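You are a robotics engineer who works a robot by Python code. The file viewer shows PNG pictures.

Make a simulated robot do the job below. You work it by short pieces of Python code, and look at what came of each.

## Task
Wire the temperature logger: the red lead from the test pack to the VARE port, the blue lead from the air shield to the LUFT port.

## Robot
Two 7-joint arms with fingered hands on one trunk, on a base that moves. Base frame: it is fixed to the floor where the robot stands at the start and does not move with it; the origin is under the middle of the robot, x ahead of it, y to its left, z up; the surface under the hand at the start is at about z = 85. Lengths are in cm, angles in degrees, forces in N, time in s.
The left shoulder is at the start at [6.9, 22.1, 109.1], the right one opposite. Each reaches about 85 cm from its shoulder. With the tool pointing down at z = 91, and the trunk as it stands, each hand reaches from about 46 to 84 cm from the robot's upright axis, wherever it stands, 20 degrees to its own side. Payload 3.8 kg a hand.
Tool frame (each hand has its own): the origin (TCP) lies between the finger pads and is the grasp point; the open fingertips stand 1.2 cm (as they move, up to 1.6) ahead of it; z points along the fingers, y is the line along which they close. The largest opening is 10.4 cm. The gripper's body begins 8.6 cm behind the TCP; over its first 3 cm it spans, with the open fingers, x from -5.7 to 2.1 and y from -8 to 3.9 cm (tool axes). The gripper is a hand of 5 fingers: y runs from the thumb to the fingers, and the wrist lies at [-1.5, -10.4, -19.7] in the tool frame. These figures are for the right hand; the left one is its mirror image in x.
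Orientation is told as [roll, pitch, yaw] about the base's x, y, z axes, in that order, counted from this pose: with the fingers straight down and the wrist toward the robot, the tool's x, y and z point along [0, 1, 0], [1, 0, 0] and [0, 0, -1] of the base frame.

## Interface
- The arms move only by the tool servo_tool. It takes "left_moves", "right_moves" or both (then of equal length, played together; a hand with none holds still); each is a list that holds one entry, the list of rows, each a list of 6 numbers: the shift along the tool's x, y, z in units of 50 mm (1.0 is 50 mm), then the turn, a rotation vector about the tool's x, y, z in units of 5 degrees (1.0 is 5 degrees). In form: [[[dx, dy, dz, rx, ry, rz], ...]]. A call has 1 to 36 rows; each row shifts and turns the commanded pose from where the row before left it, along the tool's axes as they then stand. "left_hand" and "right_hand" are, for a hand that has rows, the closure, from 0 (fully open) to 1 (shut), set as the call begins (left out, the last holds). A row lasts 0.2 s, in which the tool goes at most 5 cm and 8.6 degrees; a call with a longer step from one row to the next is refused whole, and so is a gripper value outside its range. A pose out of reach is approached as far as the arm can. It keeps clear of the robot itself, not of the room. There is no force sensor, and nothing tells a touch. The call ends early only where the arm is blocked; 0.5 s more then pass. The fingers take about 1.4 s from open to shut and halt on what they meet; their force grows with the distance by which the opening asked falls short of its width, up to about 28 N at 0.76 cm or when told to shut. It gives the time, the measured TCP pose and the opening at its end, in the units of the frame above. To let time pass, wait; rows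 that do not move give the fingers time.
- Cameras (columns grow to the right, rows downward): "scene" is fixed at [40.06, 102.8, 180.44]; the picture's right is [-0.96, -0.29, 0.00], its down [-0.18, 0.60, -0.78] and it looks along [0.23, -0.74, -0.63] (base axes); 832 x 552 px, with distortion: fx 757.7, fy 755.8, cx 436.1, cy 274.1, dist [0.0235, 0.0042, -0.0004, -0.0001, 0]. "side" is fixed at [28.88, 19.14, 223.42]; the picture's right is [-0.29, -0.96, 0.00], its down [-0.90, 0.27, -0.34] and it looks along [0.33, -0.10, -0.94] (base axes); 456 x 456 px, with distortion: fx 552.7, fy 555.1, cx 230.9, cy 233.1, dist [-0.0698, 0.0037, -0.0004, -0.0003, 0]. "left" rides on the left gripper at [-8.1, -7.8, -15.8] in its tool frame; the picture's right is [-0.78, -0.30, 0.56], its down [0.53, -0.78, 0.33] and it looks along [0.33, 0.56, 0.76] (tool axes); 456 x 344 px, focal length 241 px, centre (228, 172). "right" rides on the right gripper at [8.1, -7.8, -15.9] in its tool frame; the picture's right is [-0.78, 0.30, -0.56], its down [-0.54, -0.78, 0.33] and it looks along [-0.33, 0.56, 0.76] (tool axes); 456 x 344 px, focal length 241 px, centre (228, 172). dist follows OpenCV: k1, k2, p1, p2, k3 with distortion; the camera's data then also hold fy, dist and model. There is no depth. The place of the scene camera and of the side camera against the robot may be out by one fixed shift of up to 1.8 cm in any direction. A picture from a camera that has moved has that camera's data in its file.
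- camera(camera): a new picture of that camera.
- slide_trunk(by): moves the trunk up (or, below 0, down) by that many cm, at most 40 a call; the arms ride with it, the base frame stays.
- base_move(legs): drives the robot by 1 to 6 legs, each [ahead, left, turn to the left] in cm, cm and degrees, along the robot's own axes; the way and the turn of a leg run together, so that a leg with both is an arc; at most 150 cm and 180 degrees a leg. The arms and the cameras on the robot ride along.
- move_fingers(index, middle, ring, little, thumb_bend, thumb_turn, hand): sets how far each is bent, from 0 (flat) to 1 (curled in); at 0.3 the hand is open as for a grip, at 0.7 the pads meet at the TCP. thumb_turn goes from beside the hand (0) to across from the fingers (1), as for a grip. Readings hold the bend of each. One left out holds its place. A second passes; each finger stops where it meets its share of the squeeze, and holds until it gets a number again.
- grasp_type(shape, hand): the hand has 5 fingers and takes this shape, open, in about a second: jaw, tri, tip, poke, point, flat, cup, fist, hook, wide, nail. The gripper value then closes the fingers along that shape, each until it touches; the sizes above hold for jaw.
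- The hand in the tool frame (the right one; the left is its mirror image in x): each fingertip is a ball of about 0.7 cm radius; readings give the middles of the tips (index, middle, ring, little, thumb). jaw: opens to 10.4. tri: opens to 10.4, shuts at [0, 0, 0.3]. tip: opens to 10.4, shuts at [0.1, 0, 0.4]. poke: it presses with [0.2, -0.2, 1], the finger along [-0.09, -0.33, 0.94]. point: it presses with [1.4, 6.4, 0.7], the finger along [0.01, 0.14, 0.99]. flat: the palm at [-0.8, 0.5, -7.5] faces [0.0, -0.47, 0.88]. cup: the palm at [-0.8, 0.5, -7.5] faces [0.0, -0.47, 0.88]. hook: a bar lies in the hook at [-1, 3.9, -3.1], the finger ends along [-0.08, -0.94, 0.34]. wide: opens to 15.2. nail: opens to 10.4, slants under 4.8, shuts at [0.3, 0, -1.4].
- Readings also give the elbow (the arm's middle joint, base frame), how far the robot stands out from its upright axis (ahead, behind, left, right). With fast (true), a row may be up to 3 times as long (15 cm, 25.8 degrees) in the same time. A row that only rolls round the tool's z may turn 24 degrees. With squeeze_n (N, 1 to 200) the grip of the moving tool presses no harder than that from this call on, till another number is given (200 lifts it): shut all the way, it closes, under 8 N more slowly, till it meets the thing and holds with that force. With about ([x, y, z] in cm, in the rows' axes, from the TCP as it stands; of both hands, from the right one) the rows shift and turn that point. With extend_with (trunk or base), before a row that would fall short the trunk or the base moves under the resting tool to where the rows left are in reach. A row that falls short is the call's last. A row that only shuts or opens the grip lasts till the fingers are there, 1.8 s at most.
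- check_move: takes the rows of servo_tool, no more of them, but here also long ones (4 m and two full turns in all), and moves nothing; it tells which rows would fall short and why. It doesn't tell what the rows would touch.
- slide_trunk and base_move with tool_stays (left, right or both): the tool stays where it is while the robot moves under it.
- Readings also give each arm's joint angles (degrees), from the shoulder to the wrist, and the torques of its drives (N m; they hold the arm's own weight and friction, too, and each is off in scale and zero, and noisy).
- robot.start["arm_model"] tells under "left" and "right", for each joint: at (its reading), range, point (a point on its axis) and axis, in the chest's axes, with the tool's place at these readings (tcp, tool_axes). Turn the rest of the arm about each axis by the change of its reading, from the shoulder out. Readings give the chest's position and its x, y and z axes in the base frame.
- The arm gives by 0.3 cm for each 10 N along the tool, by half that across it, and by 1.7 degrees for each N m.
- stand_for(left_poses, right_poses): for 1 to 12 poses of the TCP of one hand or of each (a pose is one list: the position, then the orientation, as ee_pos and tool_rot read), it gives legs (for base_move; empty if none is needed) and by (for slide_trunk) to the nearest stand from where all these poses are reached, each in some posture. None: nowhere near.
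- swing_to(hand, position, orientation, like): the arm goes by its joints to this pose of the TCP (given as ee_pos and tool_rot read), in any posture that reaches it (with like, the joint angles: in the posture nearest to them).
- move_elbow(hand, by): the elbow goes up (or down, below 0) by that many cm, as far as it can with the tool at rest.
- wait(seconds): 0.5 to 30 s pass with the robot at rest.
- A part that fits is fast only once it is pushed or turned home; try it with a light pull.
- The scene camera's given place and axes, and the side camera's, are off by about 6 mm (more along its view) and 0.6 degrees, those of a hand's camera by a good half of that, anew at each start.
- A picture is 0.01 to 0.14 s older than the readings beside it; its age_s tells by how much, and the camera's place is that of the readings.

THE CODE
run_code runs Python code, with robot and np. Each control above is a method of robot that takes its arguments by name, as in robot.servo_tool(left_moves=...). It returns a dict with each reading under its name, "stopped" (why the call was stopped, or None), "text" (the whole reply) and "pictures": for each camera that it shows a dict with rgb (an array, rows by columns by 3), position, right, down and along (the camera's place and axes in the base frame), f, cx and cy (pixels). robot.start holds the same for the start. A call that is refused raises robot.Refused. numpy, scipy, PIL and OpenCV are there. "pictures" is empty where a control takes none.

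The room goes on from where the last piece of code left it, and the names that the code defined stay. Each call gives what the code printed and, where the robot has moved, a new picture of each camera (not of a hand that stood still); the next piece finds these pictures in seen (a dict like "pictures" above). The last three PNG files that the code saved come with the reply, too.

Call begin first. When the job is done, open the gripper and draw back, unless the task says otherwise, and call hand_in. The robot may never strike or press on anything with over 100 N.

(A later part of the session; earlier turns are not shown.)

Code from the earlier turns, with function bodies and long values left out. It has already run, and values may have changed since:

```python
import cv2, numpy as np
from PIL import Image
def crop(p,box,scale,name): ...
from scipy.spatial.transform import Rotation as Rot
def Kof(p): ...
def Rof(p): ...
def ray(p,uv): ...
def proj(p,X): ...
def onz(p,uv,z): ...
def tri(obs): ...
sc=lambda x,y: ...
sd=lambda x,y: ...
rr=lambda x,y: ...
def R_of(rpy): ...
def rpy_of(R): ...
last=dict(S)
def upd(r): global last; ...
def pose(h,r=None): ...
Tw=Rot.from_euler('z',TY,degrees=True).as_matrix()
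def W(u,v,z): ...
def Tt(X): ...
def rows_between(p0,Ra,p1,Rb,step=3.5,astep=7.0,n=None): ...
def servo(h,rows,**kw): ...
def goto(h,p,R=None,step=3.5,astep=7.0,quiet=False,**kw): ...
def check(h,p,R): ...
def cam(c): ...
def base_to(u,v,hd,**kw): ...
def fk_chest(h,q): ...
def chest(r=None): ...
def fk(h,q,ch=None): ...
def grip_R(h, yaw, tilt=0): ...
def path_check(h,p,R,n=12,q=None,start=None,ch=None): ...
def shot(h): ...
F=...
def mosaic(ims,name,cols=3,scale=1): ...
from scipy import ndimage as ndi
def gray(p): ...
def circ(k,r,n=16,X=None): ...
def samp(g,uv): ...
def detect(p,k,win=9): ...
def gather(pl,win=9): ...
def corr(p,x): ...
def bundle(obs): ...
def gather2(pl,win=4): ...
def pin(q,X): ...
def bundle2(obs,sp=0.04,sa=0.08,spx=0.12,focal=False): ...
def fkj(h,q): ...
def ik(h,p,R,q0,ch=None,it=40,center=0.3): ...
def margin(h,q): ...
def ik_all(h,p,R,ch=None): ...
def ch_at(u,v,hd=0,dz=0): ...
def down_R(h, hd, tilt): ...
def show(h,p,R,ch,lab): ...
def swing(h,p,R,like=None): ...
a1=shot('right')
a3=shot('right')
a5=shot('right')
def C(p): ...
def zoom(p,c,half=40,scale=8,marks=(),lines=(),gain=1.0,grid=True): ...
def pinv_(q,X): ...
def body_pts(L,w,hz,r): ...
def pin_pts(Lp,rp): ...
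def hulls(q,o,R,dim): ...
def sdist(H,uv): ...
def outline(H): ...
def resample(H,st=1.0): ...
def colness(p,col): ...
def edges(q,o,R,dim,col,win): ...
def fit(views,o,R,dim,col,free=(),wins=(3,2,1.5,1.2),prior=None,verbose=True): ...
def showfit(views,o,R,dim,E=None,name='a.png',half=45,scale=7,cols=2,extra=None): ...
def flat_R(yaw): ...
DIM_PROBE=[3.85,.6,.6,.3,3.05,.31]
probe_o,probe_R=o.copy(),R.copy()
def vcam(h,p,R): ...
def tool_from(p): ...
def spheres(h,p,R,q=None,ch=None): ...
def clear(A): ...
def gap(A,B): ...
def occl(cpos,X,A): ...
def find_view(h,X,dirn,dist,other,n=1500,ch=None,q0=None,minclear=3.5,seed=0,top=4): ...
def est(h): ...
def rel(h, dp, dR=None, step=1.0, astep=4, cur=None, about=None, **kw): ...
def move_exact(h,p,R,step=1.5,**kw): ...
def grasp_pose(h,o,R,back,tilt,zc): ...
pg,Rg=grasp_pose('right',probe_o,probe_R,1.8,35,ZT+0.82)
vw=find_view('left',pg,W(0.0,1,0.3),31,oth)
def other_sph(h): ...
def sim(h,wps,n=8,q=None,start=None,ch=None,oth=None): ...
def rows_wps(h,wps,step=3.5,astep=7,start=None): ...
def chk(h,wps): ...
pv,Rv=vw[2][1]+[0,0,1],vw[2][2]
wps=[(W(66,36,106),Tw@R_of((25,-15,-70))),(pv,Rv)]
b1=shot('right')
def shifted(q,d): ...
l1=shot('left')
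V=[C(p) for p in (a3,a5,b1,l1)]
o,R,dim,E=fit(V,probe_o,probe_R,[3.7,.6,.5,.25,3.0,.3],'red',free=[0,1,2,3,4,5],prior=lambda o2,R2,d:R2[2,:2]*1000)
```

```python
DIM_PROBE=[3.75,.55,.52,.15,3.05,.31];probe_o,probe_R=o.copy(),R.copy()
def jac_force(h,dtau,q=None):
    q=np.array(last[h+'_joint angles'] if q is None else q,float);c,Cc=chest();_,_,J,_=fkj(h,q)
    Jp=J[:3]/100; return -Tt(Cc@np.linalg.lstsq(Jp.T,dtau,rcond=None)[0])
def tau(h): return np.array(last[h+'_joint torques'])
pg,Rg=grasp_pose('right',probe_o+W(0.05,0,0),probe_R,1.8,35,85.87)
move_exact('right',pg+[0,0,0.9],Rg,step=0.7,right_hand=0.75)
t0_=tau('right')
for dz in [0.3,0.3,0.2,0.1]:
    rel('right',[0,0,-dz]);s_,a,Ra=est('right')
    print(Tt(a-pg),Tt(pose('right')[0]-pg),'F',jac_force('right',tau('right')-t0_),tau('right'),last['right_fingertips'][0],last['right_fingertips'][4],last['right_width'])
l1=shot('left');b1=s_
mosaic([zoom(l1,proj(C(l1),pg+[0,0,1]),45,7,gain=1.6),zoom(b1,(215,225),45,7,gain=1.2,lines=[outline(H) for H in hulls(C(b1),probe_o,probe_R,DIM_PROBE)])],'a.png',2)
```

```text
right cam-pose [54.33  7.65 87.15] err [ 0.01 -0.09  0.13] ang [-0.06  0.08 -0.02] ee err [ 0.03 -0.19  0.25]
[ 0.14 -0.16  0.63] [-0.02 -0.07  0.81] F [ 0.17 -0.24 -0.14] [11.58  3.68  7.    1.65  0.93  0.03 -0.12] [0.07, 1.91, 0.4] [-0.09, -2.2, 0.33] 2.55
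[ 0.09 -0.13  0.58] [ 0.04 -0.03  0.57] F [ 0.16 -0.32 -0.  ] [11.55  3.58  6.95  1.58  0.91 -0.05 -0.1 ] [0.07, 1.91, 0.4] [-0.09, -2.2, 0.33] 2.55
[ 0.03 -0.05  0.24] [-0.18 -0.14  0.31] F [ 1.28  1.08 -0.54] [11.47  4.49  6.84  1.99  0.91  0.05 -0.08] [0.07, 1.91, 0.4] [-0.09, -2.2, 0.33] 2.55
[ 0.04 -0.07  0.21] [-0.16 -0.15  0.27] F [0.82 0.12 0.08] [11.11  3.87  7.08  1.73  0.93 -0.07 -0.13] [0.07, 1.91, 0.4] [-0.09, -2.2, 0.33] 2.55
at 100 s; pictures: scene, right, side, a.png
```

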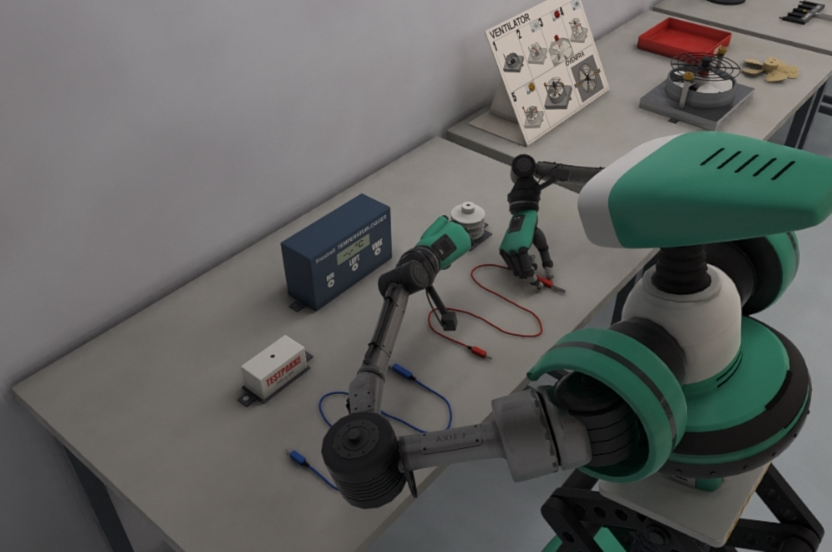

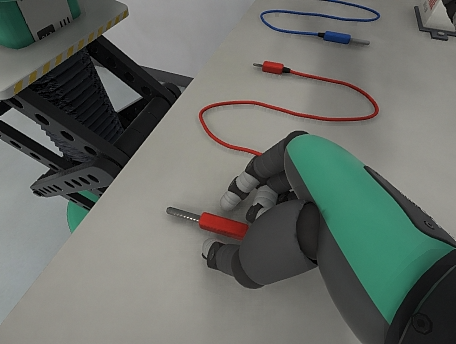

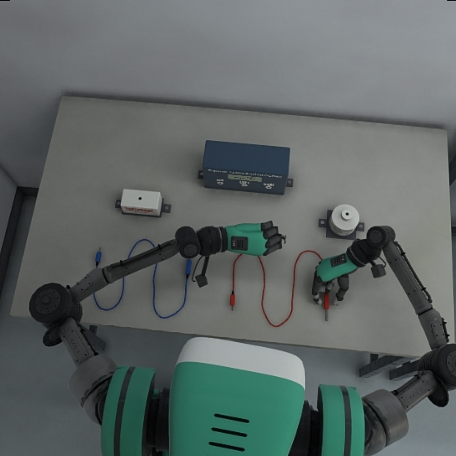

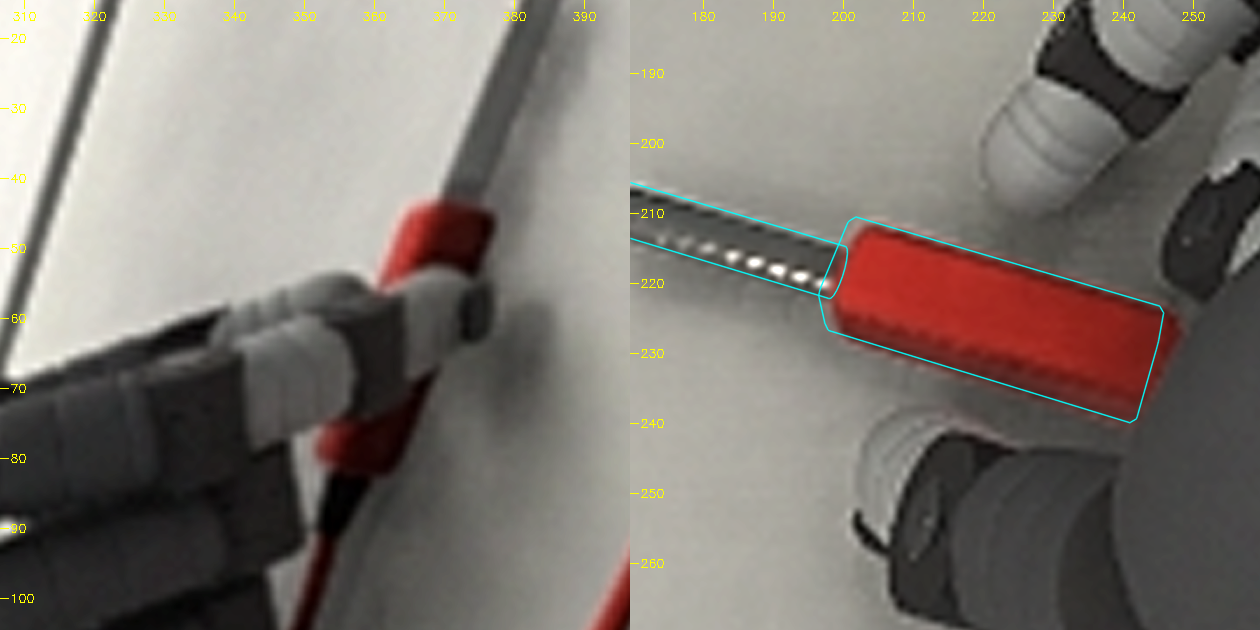

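```python
def tau_avg(h,n=3):
    T=[]
    for i in range(n): upd(robot.wait(seconds=0.5));T.append(tau(h))
    return np.mean(T,0)
rel('right',W(0.1,0.05,0))
t0_=tau_avg('right')
for i in range(5):
    rel('right',[0,0,-0.15]);Fz=jac_force('right',tau_avg('right',2)-t0_);s_,a,Ra=est('right')
    print(Tt(a-pg),Tt(pose('right')[0]-pg),'F',Fz,last['right_fingertips'][0],last['right_fingertips'][4],last['right_width'])
    if Fz[2]>1.8: break
l1=shot('left');b1=s_
mosaic([zoom(l1,proj(C(l1),pg+[0,0,1]),45,7,gain=1.6),zoom(b1,(215,225),45,7,gain=1.2,lines=[outline(H) for H in hulls(C(b1),probe_o,probe_R,DIM_PROBE)])],'a.png',2)
```

```text
[0.26 0.19 0.03] [ 0.05 -0.12  0.06] F [ 0.24 -0.15  1.43] [0.07, 1.91, 0.4] [-0.02, -2.09, 0.26] 2.92
[ 0.14 -0.05 -0.04] [0.07 0.   0.08] F [0.25 0.17 3.07] [0.07, 1.91, 0.4] [0.09, -2.1, 0.34] 2.67
at 105 s; pictures: scene, side, a.png
```

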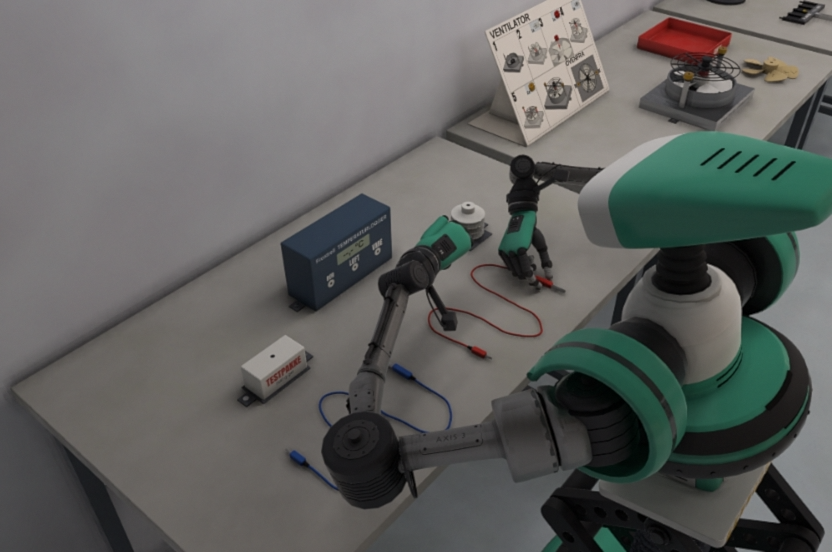

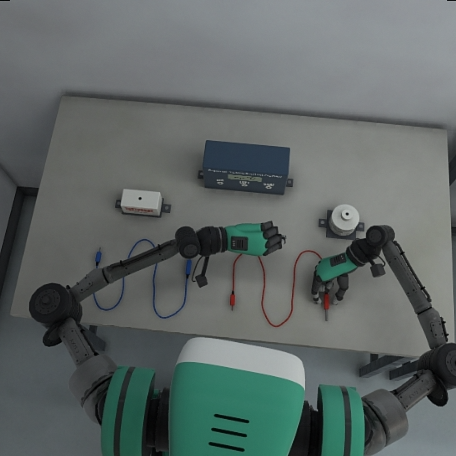

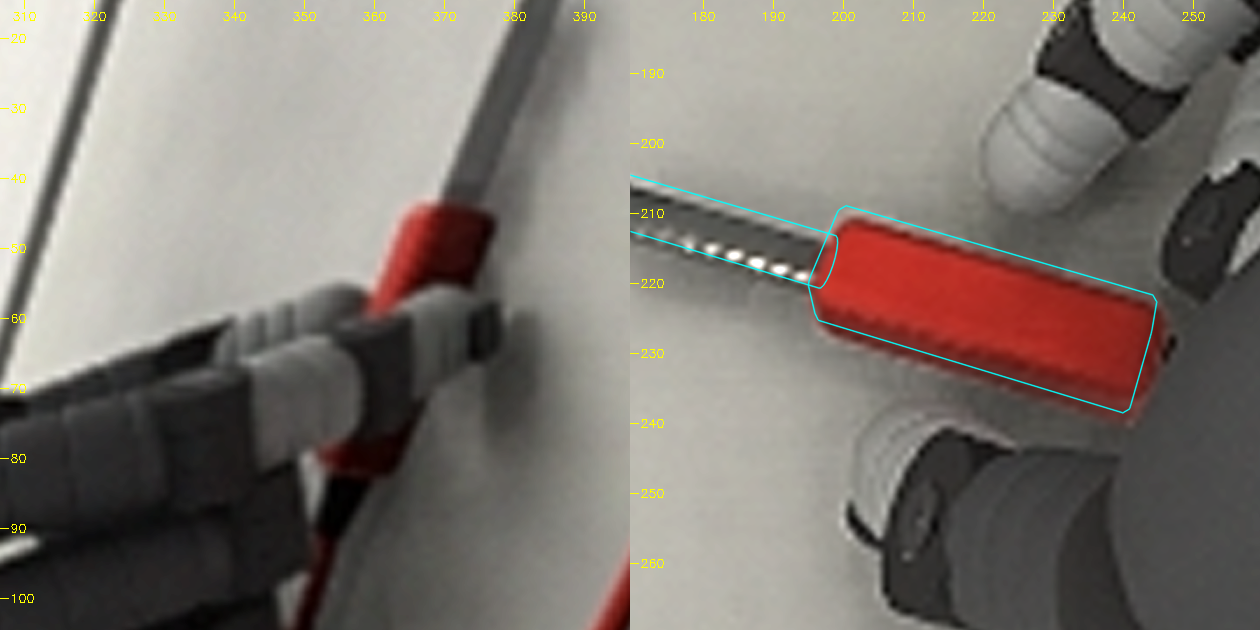

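```python
def grip(h,c,n=None,rows=1):
    kw={} if n is None else {'squeeze_n':n}
    r=upd(robot.servo_tool(**{h+'_moves':[[[0]*6]*rows],h+'_hand':c},**kw));print(h,'width',r[h+'_width'],r[h+'_fingertips'][0],r[h+'_fingertips'][4],r[h+'_bend']);return r
rel('right',[0,0,0.05])
grip('right',1.0,6,4);c1=shot('right');l1=shot('left')
grip('right',1.0,22,4);c2=shot('right');l2=shot('left')
print(jac_force('right',tau_avg('right',2)-t0_))
mosaic([zoom(l1,proj(C(l1),pg+[0,0,1]),45,6,gain=1.6),zoom(c1,(210,222),45,6,gain=1.2),zoom(l2,proj(C(l1),pg+[0,0,1]),45,6,gain=1.6),zoom(c2,(210,222),45,6,gain=1.2)],'a.png',2)
```

```text
right width 1.07 [0.07, 1.0, 0.43] [0.14, -1.41, 0.22] [0.67, 0.97, 0.98, 1.0, 0.64, 1.0]
right width 0.84 [0.01, 0.89, 0.41] [0.02, -1.35, 0.33] [0.68, 1.0, 1.0, 1.0, 0.66, 1.0]
[-0.18 -0.84  1.11]
at 110 s; pictures: scene, right, side, a.png
```

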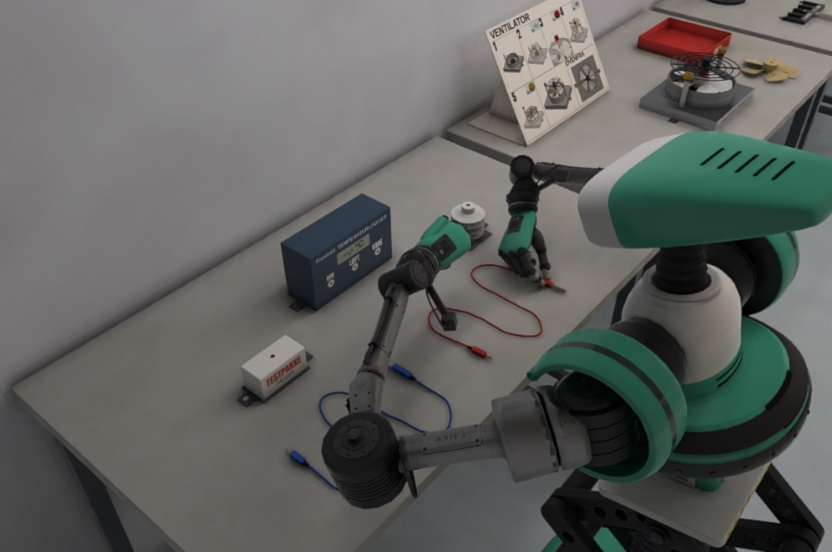

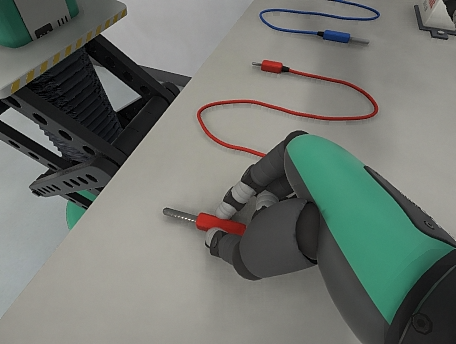

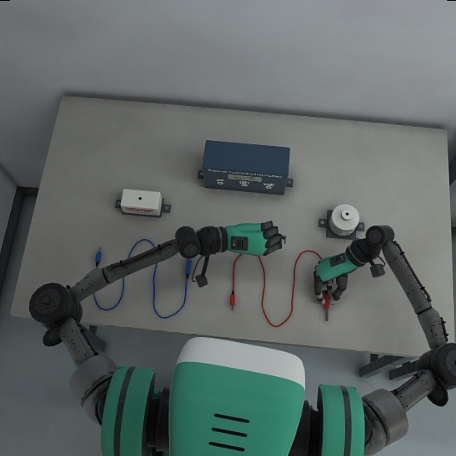

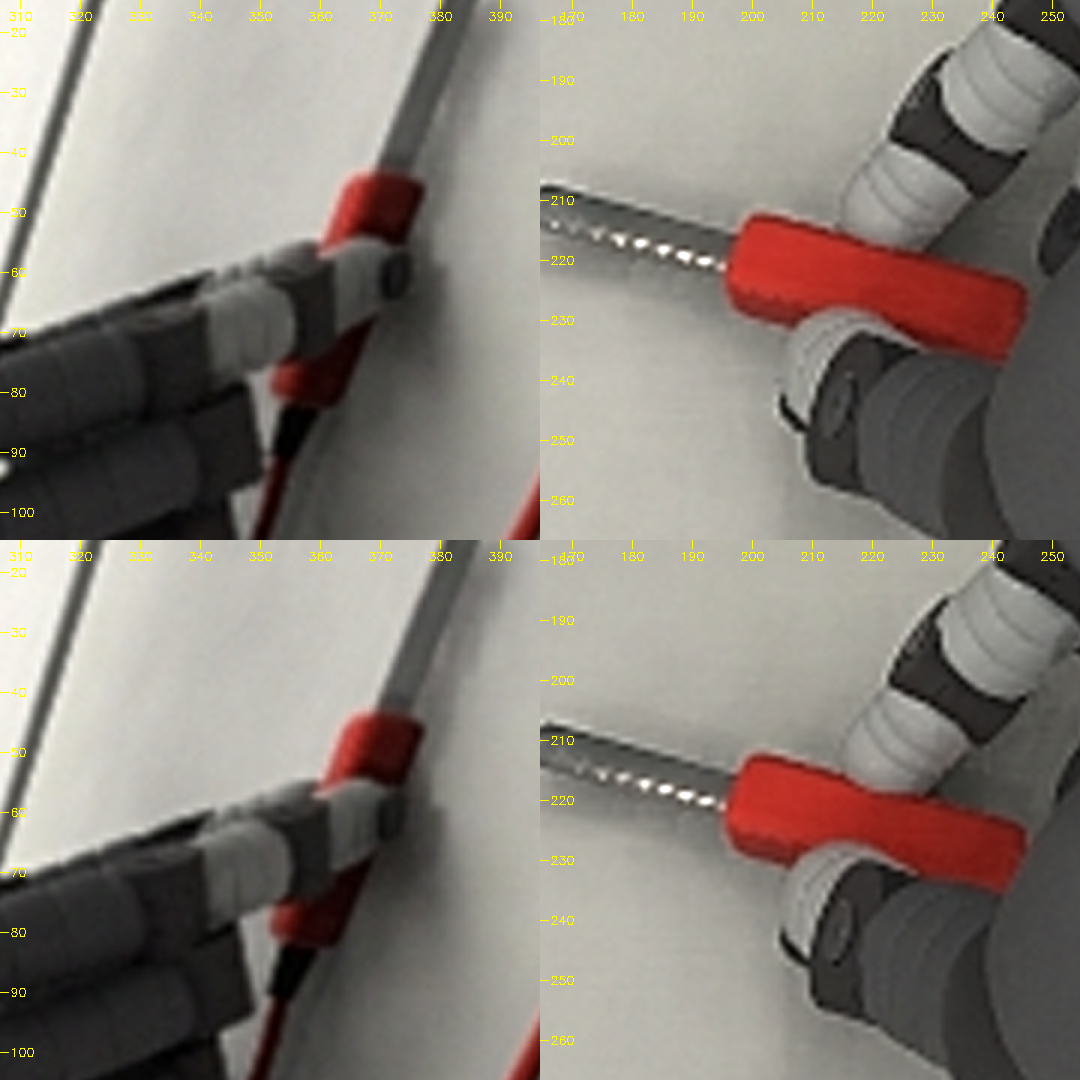

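```python
rel('right',[0,0,5],step=0.8)
c3=shot('right');l3=shot('left');print(last['right_width'],last['right_fingertips'][0],last['right_fingertips'][4])
mosaic([zoom(l3,proj(C(l3),pg+W(-1,0,5)),50,6,gain=1.6),zoom(c3,(205,222),50,6,gain=1.2)],'a.png',2)
```

```text
0.81 [0.01, 0.89, 0.41] [-0.08, -1.29, 0.36]
at 112 s; pictures: scene, right, side, a.png
```

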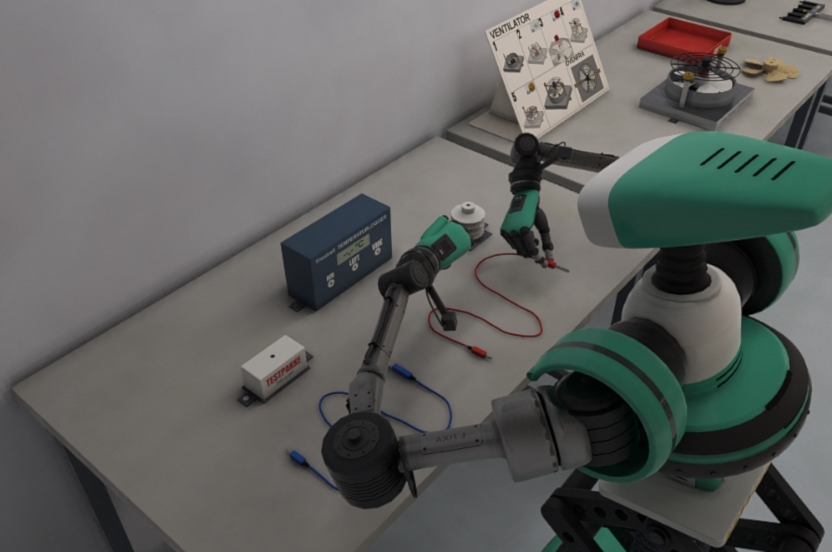

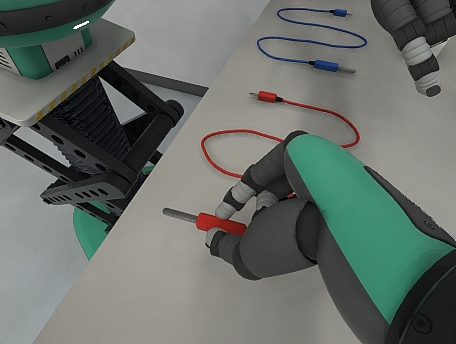

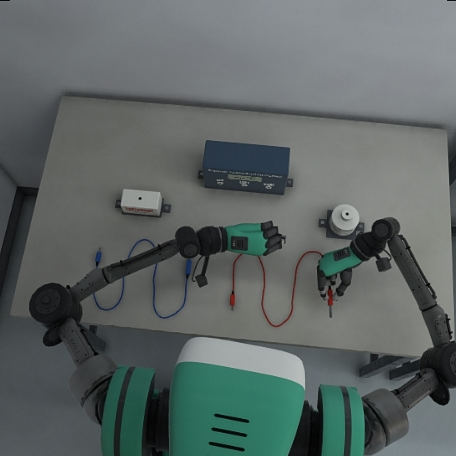

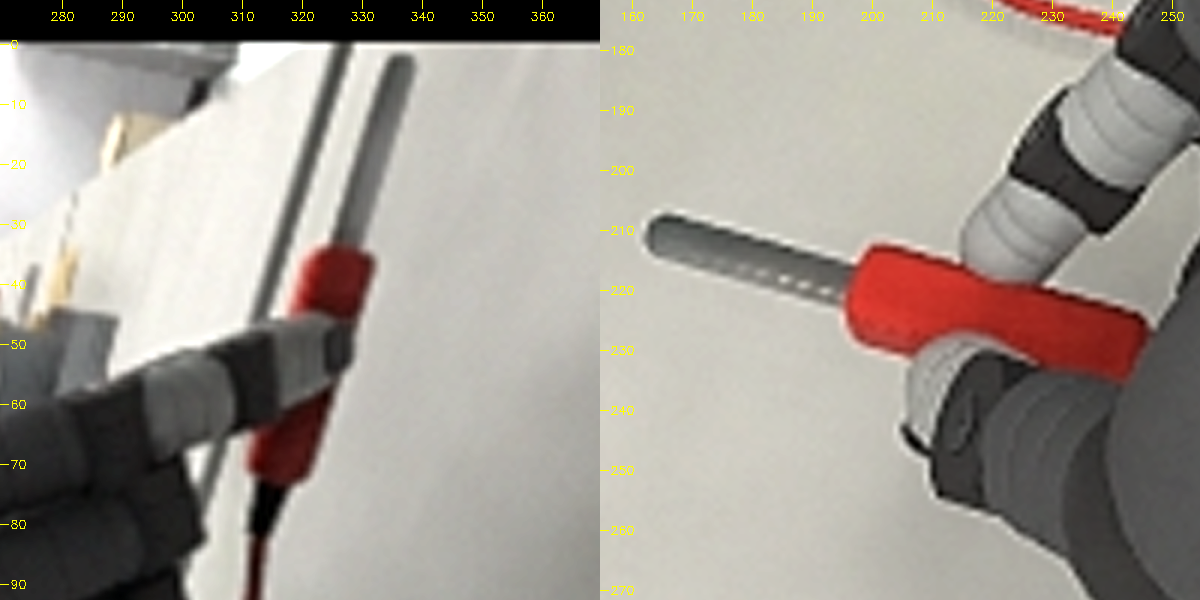

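```python
goto('left',W(66,36,106),Tw@R_of((25,-15,-70)))
goto('left',W(62,58,108),Tw@R_of((0,0,-10)))
print(last['left_elbow'])
w1=[(W(56,10,97),grip_R('right',180,20)),(W(62,18,101),down_R('right',15,35)@Rot.from_euler('y',-0,degrees=True).as_matrix())]
q=sim('right',w1);chk('right',w1)
for bv,hd in [(44,15),(44,30),(50,15),(50,30)]:
    ch=ch_at(15,bv);print(bv,hd)
    sim('right',[(F['pack']+[0,0,8],down_R('right',hd,35)),(F['pack']+[0,0,2],down_R('right',hd,35))],q=q,start=(w1[-1][0]+W(0,bv-29,0),w1[-1][1]),ch=ch,oth=np.array([[0,0,0,1.]]))
```

```text
left at [ 65.68  35.96 106.33] err [-0.32 -0.04  0.33] ang err 0.32 w 3.02 q [120.6, 61.9, -88.4, 124.0, 86.7, -46.3, -4.2]
left at [ 62.03  57.95 107.85] err [ 0.03 -0.05 -0.15] ang err 0.37 w 3.02 q [124.8, 81.0, -81.9, 118.8, 90.6, -82.7, 29.6]
[55.87, 62.74, 112.92]
  sim [56. 10. 97.] ikerr 0.00 margin 16 |q6| 92 gap 39.6 {'table': 5.7, 'logger': 21.0, 'pack': 43.2, 'shield': 8.9, 'wall': 35.7} [ 89.  62. -65. 103. 127. -92. -39.]
  sim [ 62.  18. 101.] ikerr 0.00 margin 8 |q6| 38 gap 32.2 {'table': 11.3, 'logger': 20.2, 'pack': 36.9, 'shield': 13.7, 'wall': 40.6} [ 76.  78. -55. 136.  94. -38. -68.]
  check: every row is in reach
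44 15
  sim [76.32 58.43 98.44] ikerr 0.00 margin 11 |q6| 41 gap 99.0 {'table': 10.4, 'logger': 11.7, 'pack': 7.0, 'shield': 19.2, 'wall': 30.3} [ 88.  17. -70.  90.  62. -44. -52.]
  sim [76.32 58.43 92.44] ikerr 0.00 margin 41 |q6| 37 gap 99.0 {'table': 6.4, 'logger': 12.3, 'pack': 1.0, 'shield': 19.0, 'wall': 30.3} [ 83.  18. -75.  90.  58. -37. -51.]
44 30
  sim [76.32 58.43 98.44] ikerr 0.00 margin 12 |q6| 41 gap 99.0 {'table': 10.2, 'logger': 10.8, 'pack': 7.0, 'shield': 19.2, 'wall': 30.0} [ 86.  17. -66.  82.  89. -45. -85.]
  sim [76.32 58.43 92.44] ikerr 0.00 margin 40 |q6| 40 gap 99.0 {'table': 6.4, 'logger': 10.9, 'pack': 1.0, 'shield': 19.0, 'wall': 30.0} [ 81.  18. -69.  82.  88. -40. -89.]
50 15
  sim [76.32 58.43 98.44] ikerr 0.00 margin 11 |q6| 40 gap 99.0 {'table': 10.3, 'logger': 12.5, 'pack': 7.0, 'shield': 20.9, 'wall': 30.3} [ 85.  27. -67.  97.  67. -44. -57.]
  sim [76.32 58.43 92.44] ikerr 0.00 margin 47 |q6| 38 gap 99.0 {'table': 6.4, 'logger': 12.3, 'pack': 1.0, 'shield': 20.8, 'wall': 30.3} [ 80.  28. -71.  97.  63. -38. -58.]
50 30
  sim [76.32 58.43 98.44] ikerr 0.00 margin 12 |q6| 40 gap 99.0 {'table': 9.8, 'logger': 11.2, 'pack': 7.0, 'shield': 20.8, 'wall': 30.0} [ 84.  26. -63.  89.  93. -48. -89.]
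  sim [76.32 58.43 92.44] ikerr 0.00 margin 49 |q6| 43 gap 99.0 {'table': 6.4, 'logger': 10.9, 'pack': 1.0, 'shield': 20.8, 'wall': 30.0} [ 78.  27. -65.  88.  92. -43. -94.]
at 117 s; pictures: scene, left, side
```

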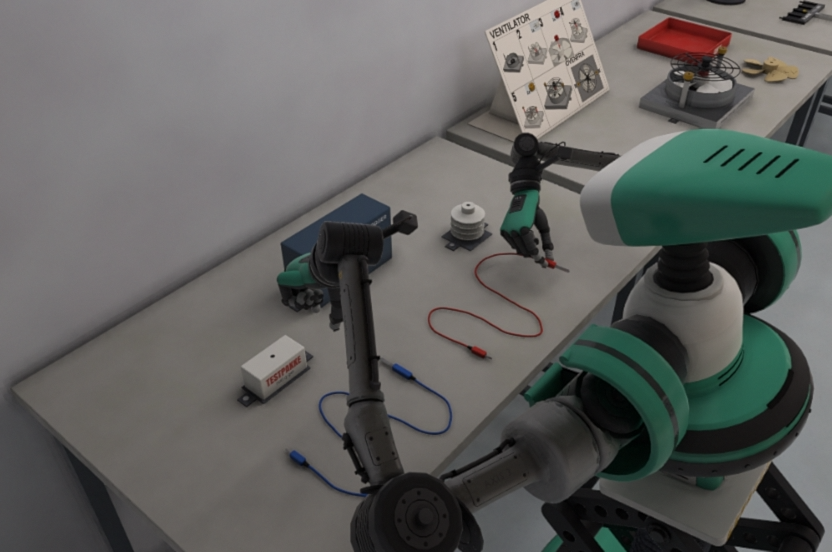

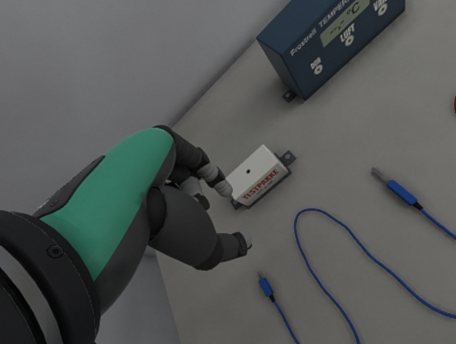

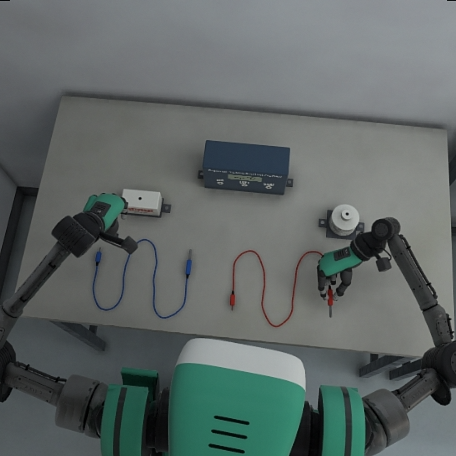

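```python
goto('right',W(57,11,96),grip_R('right',180,25),step=1.5,astep=4)
goto('right',W(67,22,100),down_R('right',20,35),step=1.5,astep=4)
print(last['right_elbow'],clear(spheres('right',*pose('right'),last['right_joint angles'])))
```

```text
right at [56.87 10.94 96.05] err [-0.13 -0.06  0.05] ang err 0.14 w 0.87 q [82.3, 55.7, -59.0, 97.2, 124.3, -96.3, -35.9]
right at [66.95 22.01 99.95] err [-0.05  0.01 -0.05] ang err 0.54 w 0.87 q [70.9, 60.7, -51.1, 123.8, 90.9, -44.7, -74.5]
[27.0, -30.03, 103.3] {'table': 11.9, 'logger': 14.7, 'pack': 31.6, 'shield': 13.4, 'wall': 39.5}
at 123 s; pictures: scene, right, side
```

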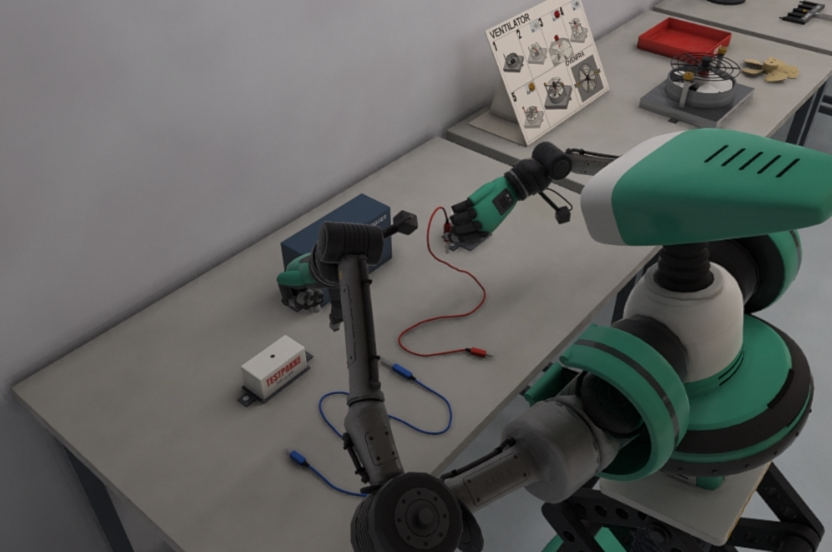

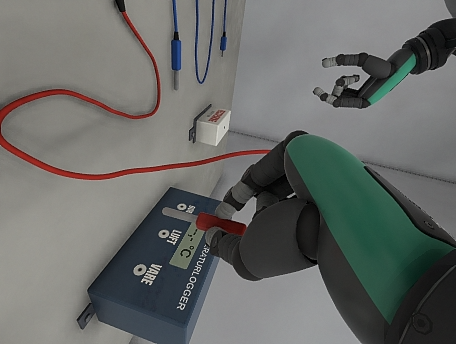

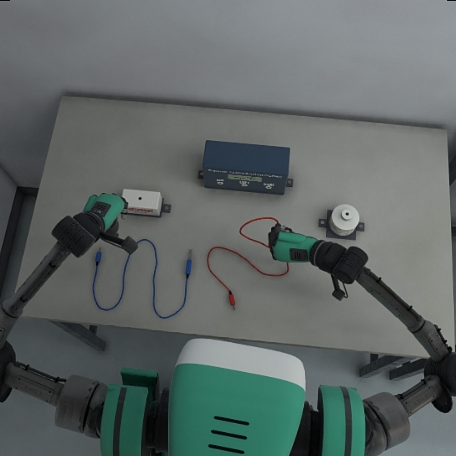

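```python
goto('right',W(71,26,100),step=1.5)
base_to(15,47,0)
print(Tt(pose('right')[0]),Tt(pose('left')[0]))
Rk=down_R('right',20,35)
wp=[(F['pack']+[0,0,9.3]+W(-0.3,0,0),Rk)]
sim('right',wp)
```

```text
right at [ 71.09  26.04 100.19] err [0.09 0.04 0.19] ang err 0.22 w 0.87 q [75.3, 48.5, -54.5, 113.8, 85.1, -47.6, -72.8]
base [14.77 46.76] 0.10000000000000142
[ 71.06  44.15 100.22] [ 62.08  76.09 107.9 ]
  sim [76.02 58.43 99.74] ikerr 0.00 margin 32 |q6| 45 gap 14.5 {'table': 9.7, 'logger': 10.4, 'pack': 8.3, 'shield': 20.0, 'wall': 30.5} [ 85.  22. -66.  92.  73. -45. -65.]
at 127 s; pictures: scene, right, left, side
```

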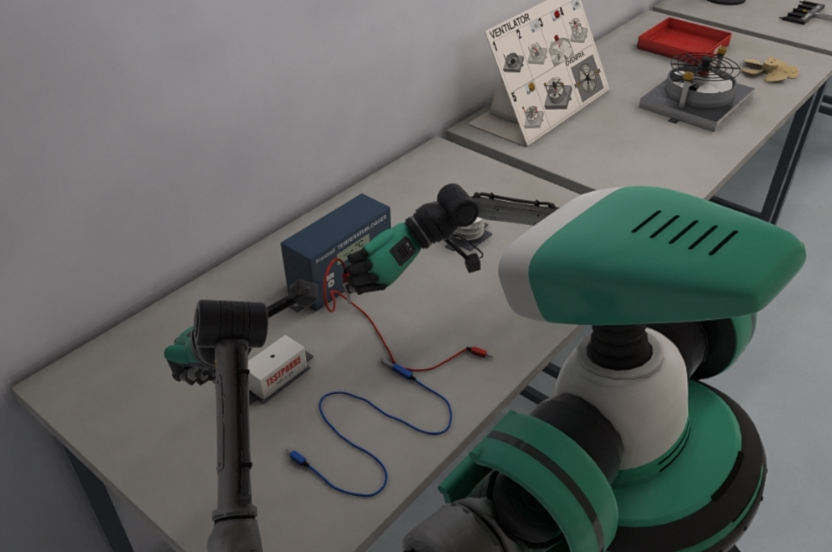

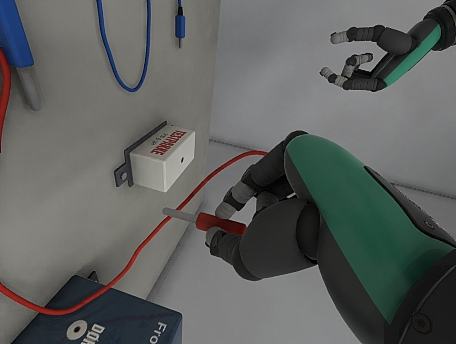

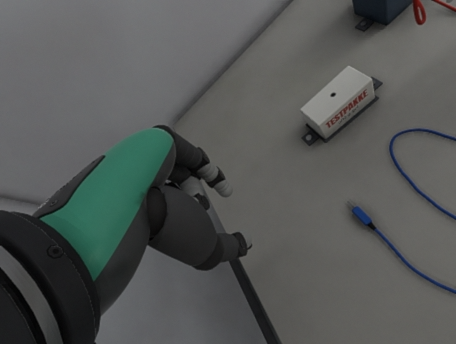

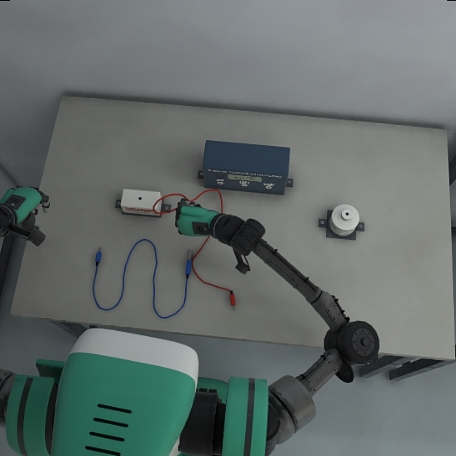

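```python
goto('right',wp[0][0],Rk,step=1.2)
oth=spheres('right',F['pack']+[0,0,5],Rk,last['right_joint angles'])
for az,el,dist in [(135,30,17),(135,30,22),(150,30,18),(115,30,20)]:
    print(az,el,dist);d=W(np.cos(np.radians(az))*np.cos(np.radians(el)),np.sin(np.radians(az))*np.cos(np.radians(el)),np.sin(np.radians(el)))
    vw=find_view('left',F['pack']+[0,0,1.5],d,dist,oth,n=900,top=3)
```

```text
right at [76.14 58.53 99.63] err [ 0.12  0.1  -0.11] ang err 0.30 w 0.81 q [82.6, 20.5, -62.5, 91.6, 70.5, -47.2, -65.9]
135 30 17
37 [83.81 67.47 93.22] [ 26. -21. -57.] [ 91.  58. -81.  91.  87. -28. -31.] [334.  83.] {'table': 6.6, 'logger': 20.5, 'pack': 6.5, 'shield': 55.5, 'wall': 21.5} 5.3
35 [83.05 68.3  91.48] [  7. -30. -38.] [ 89.  61. -83.  92.  86. -19. -10.] [367. 107.] {'table': 4.7, 'logger': 22.9, 'pack': 6.1, 'shield': 57.8, 'wall': 22.0} 6.8
34 [83.97 65.64 94.27] [ 26. -26. -61.] [ 89.  57. -78.  89. 100. -24. -43.] [343. 115.] {'table': 7.6, 'logger': 19.2, 'pack': 5.8, 'shield': 54.2, 'wall': 21.6} 4.3
135 30 22
41 [77.78 71.74 90.64] [ -8. -23. -24.] [ 88.  71. -82. 100.  90. -25.   2.] [354.  99.] {'table': 4.0, 'logger': 27.5, 'pack': 7.2, 'shield': 61.9, 'wall': 26.7} 9.2
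39 [78.12 71.5  91.06] [ 11. -13. -48.] [ 91.  65. -80.  95.  94. -41. -25.] [289.  65.] {'table': 4.6, 'logger': 25.1, 'pack': 5.8, 'shield': 59.4, 'wall': 25.6} 6.7
38 [79.99 71.36 93.98] [  7. -30. -38.] [ 89.  70. -81.  99.  92. -21. -14.] [367. 107.] {'table': 7.2, 'logger': 26.1, 'pack': 8.0, 'shield': 60.9, 'wall': 25.1} 8.3
150 30 18
38 [80.17 70.52 93.52] [ 13. -32. -27.] [ 88.  69. -83. 109.  31. -30.  46.] [383. 106.] {'table': 6.7, 'logger': 25.1, 'pack': 7.4, 'shield': 57.6, 'wall': 25.6} 6.3
38 [80.27 69.8  93.37] [ 26. -19. -41.] [ 92.  65. -83. 106.  51. -36.  13.] [329.  78.] {'table': 6.8, 'logger': 22.9, 'pack': 6.2, 'shield': 57.5, 'wall': 25.3} 4.7
38 [80.74 70.05 94.73] [ 24. -27. -37.] [ 90.  67. -82. 108.  38. -31.  29.] [368.  93.] {'table': 8.0, 'logger': 23.7, 'pack': 7.6, 'shield': 57.6, 'wall': 25.3} 5.3
115 30 20
40 [83.05 66.88 90.79] [-40. -30. -13.] [ 59.  50. -44.  76. 123. -34. -28.] [383. 206.] {'table': 4.1, 'logger': 23.4, 'pack': 4.3, 'shield': 58.2, 'wall': 20.9} 8.8
39 [84.03 67.53 91.7 ] [-14. -33. -38.] [ 70.  49. -53.  71. 123. -42. -48.] [381. 149.] {'table': 4.8, 'logger': 23.4, 'pack': 5.9, 'shield': 58.3, 'wall': 19.6} 9.5
38 [84.82 69.66 91.73] [ 10. -22. -57.] [ 84.  51. -68.  70. 114. -45. -56.] [355.  65.] {'table': 5.1, 'logger': 23.5, 'pack': 7.8, 'shield': 58.5, 'wall': 19.2} 9.3
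at 130 s; pictures: scene, right, side
```

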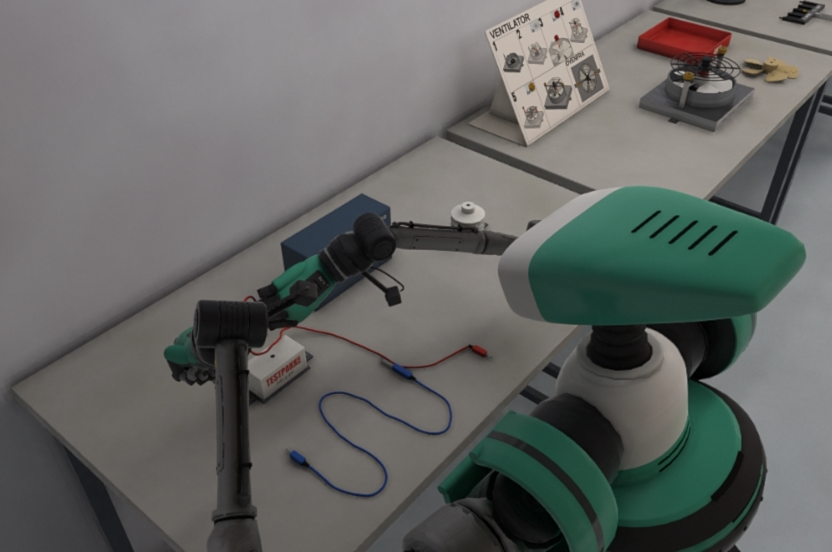

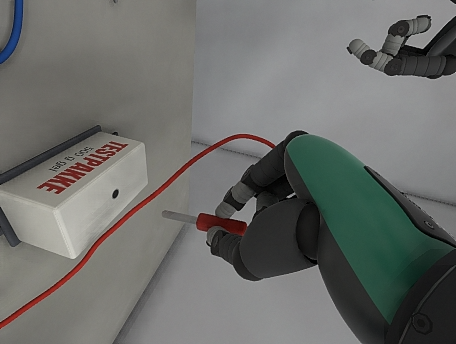

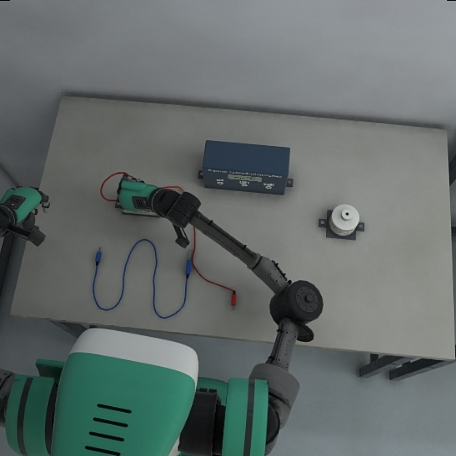

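```python
Rv=Tw@R_of((3,-28,-32));pv=W(79,73,93.5)
c=vcam('left',pv,Rv);print(Tt(c['position']),proj(c,[F['pack'],F['pack']+[0,0,7]]))
wps=[(W(76,77,102),Tw@R_of((0,-15,-20))),(pv,Rv)]
sim('left',wps);chk('left',wps)
for p,R in wps: goto('left',p,R,step=2.5)
print(last['left_elbow'],clear(spheres('left',*pose('left'),last['left_joint angles'])))
l1=shot('left');r1=shot('right')
mosaic([zoom(l1,proj(C(l1),F['pack']+[0,0,4]),70,4,gain=1.6),zoom(r1,proj(C(r1),F['pack']+[0,0,4]),70,4,gain=1.2)],'a.png',2)
```

```text
[ 61.64  73.39 103.75] [[376.62 109.1 ]
 [337.01  39.61]]
  sim [ 76.  77. 102.] ikerr 0.00 margin 27 |q6| 53 gap 12.8 {'table': 15.5, 'logger': 33.5, 'pack': 17.0, 'shield': 67.9, 'wall': 28.4} [ 99.  73. -73. 101.  84. -53.  10.]
  sim [79.  73.  93.5] ikerr 0.00 margin 42 |q6| 26 gap 9.6 {'table': 6.7, 'logger': 28.1, 'pack': 9.2, 'shield': 62.7, 'wall': 26.0} [ 78.  71. -68. 100.  87. -26.  -8.]
  check: every row is in reach
left at [ 76.02  76.95 101.91] err [ 0.02 -0.05 -0.09] ang err 0.20 w 3.02 q [109.5, 73.8, -85.3, 101.4, 86.3, -50.1, 10.6]
left at [79.18 72.9  93.57] err [ 0.18 -0.1   0.07] ang err 0.20 w 3.02 q [99.4, 72.4, -93.0, 100.0, 93.3, -20.1, -8.1]
[66.5, 76.57, 109.03] {'table': 6.8, 'logger': 27.9, 'pack': 9.1, 'shield': 62.7, 'wall': 25.8}
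at 133 s; pictures: scene, left, side, a.png
```

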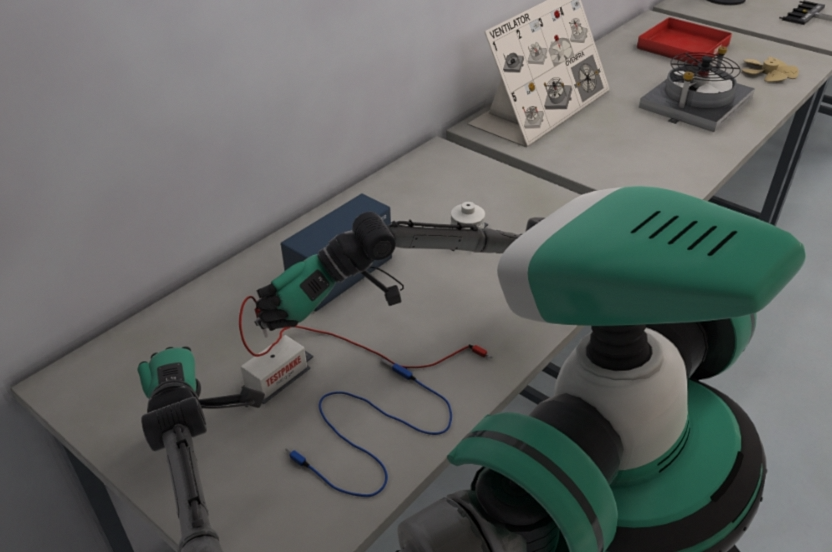

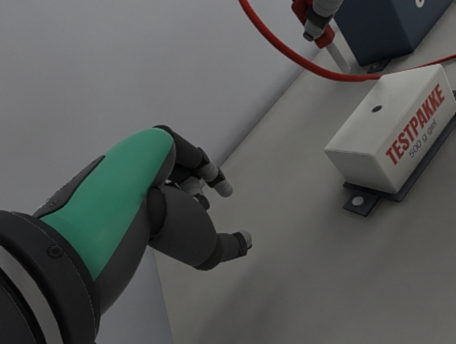

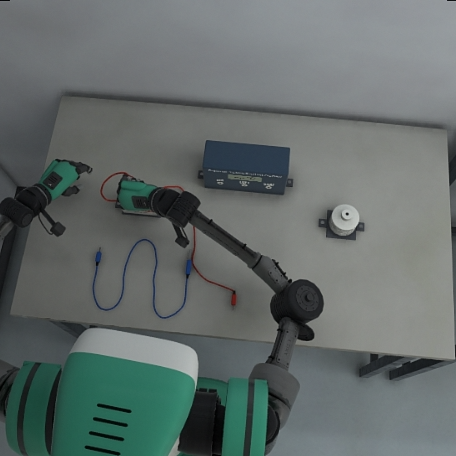

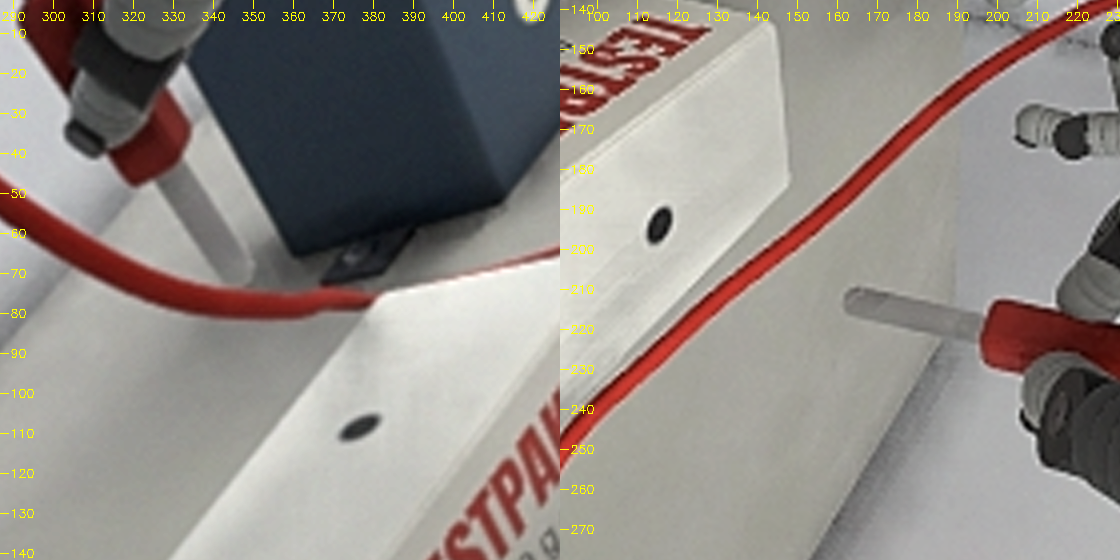

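```python
def anchor(p,ks,win=6):
    q=C(p);D=[]
    for k in ks:
        d=detect(q,k,win)
        if d: D.append(d[0]-proj(q,F[k]))
    d=np.mean(D,0);print(p['hand'],'anchor shift',np.array(D).tolist() if len(D)>1 else d);return shifted(q,d)
ql,qr=anchor(l1,['pack']),anchor(r1,['pack'])
def cable_tri(qa,pa,qb,col='red',thr=45):
    ys,xs=np.nonzero(colness(qb,col)>thr);out=[]
    for uv in pa:
        o_,v=ray(qa,uv);ts=np.arange(10,32,0.05);U=proj(qb,o_+np.outer(ts,v));s=samp(colness(qb,col),U);m=s>thr
        lab,n=ndi.label(m);print(uv,[Tt(o_+v*ts[lab==i+1].mean()).round(1).tolist() for i in range(n)])
cable_tri(qr,[(215,145),(190,157),(170,176),(150,194),(130,212),(110,231)],ql,thr=30)
tipc,e=tri([(ql,(346.3,68.5)),(qr,(165.5,213.5))]);print('tip',Tt(tipc),e)
o,R,dim,E=fit([ql,qr],tipc+[0,0,2.8],np.array([[0,0,-1.],Rk[:,1],np.cross([0,0,-1.],Rk[:,1])]).T,DIM_PROBE,'red')
print(Tt(o),Tt(R[:,0]),'tip-hole',Tt(o+R[:,0]*3.05-F['pack']));showfit([ql,qr],o,R,dim,E)
```

```text
left anchor shift [-1.16 -0.2 ]
right anchor shift [-2.52 -0.79]
(215, 145) [[72.3, 63.3, 97.2]]
(190, 157) [[72.9, 61.5, 95.8]]
(170, 176) [[74.1, 59.9, 94.7]]
(150, 194) [[75.2, 58.5, 93.7]]
(130, 212) [[76.3, 57.1, 92.7]]
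(110, 231) [[77.4, 55.7, 91.8]]
tip [76.88 58.49 94.95] [[-0.3, -0.2], [-0.3, -0.2]]
fit med|res| 0.14 [[53, 58], [70, 71]]
[76.87 58.77 97.68] [ 0.02 -0.08 -1.  ] tip-hole [0.61 0.09 4.21]
at 133 s; pictures: a.png
```

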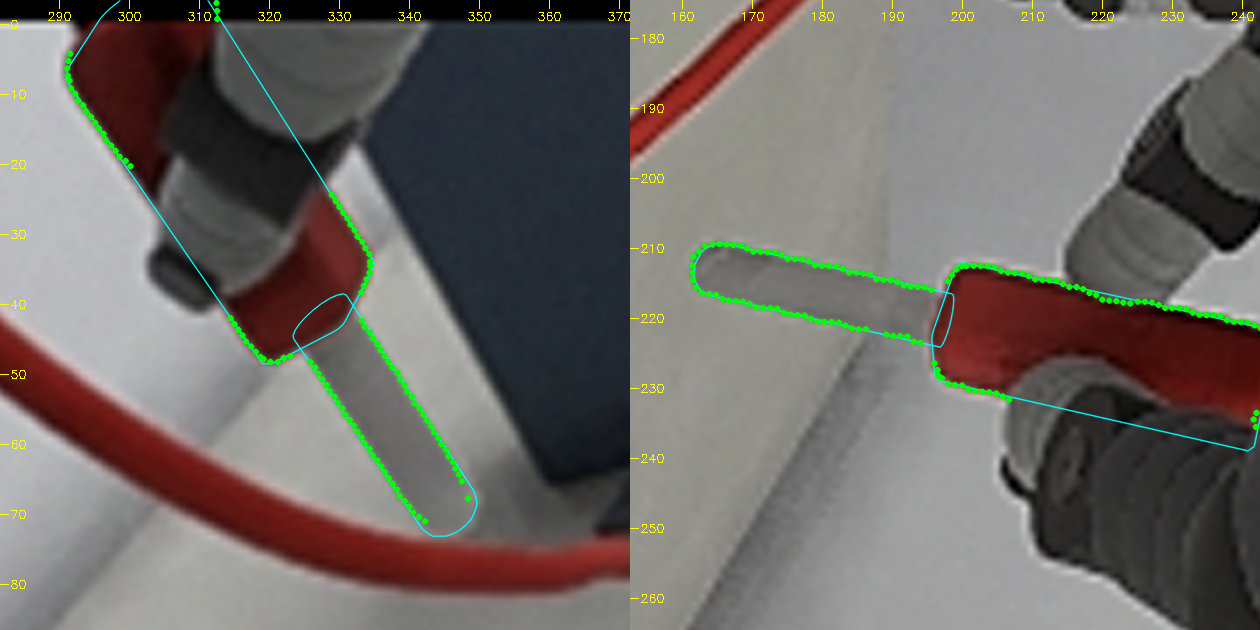

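```python
a,Ra=tool_from(r1);hold_o,hold_R=Ra.T@(o-a),Ra.T@R;print(hold_o,hold_R[:,0])
rel('right',W(6,0,0),Rot.from_euler('z',-10,degrees=True).as_matrix(),step=1,astep=2)
rel('right',W(0,0,-5),step=1)
print(Tt(pose('right')[0]),clear(spheres('right',*pose('right'),last['right_joint angles'])))
l1=shot('left');Image.fromarray(zoom(l1,(340,110),110,4,gain=1.6)).save('a.png')
```

```text
[ 1.22 -0.09  1.69] [ 0.82 -0.08  0.57]
[82.23 58.4  94.61] {'table': 8.6, 'logger': 9.7, 'pack': 3.9, 'shield': 20.5, 'wall': 24.5}
at 136 s; pictures: scene, right, side, a.png
```

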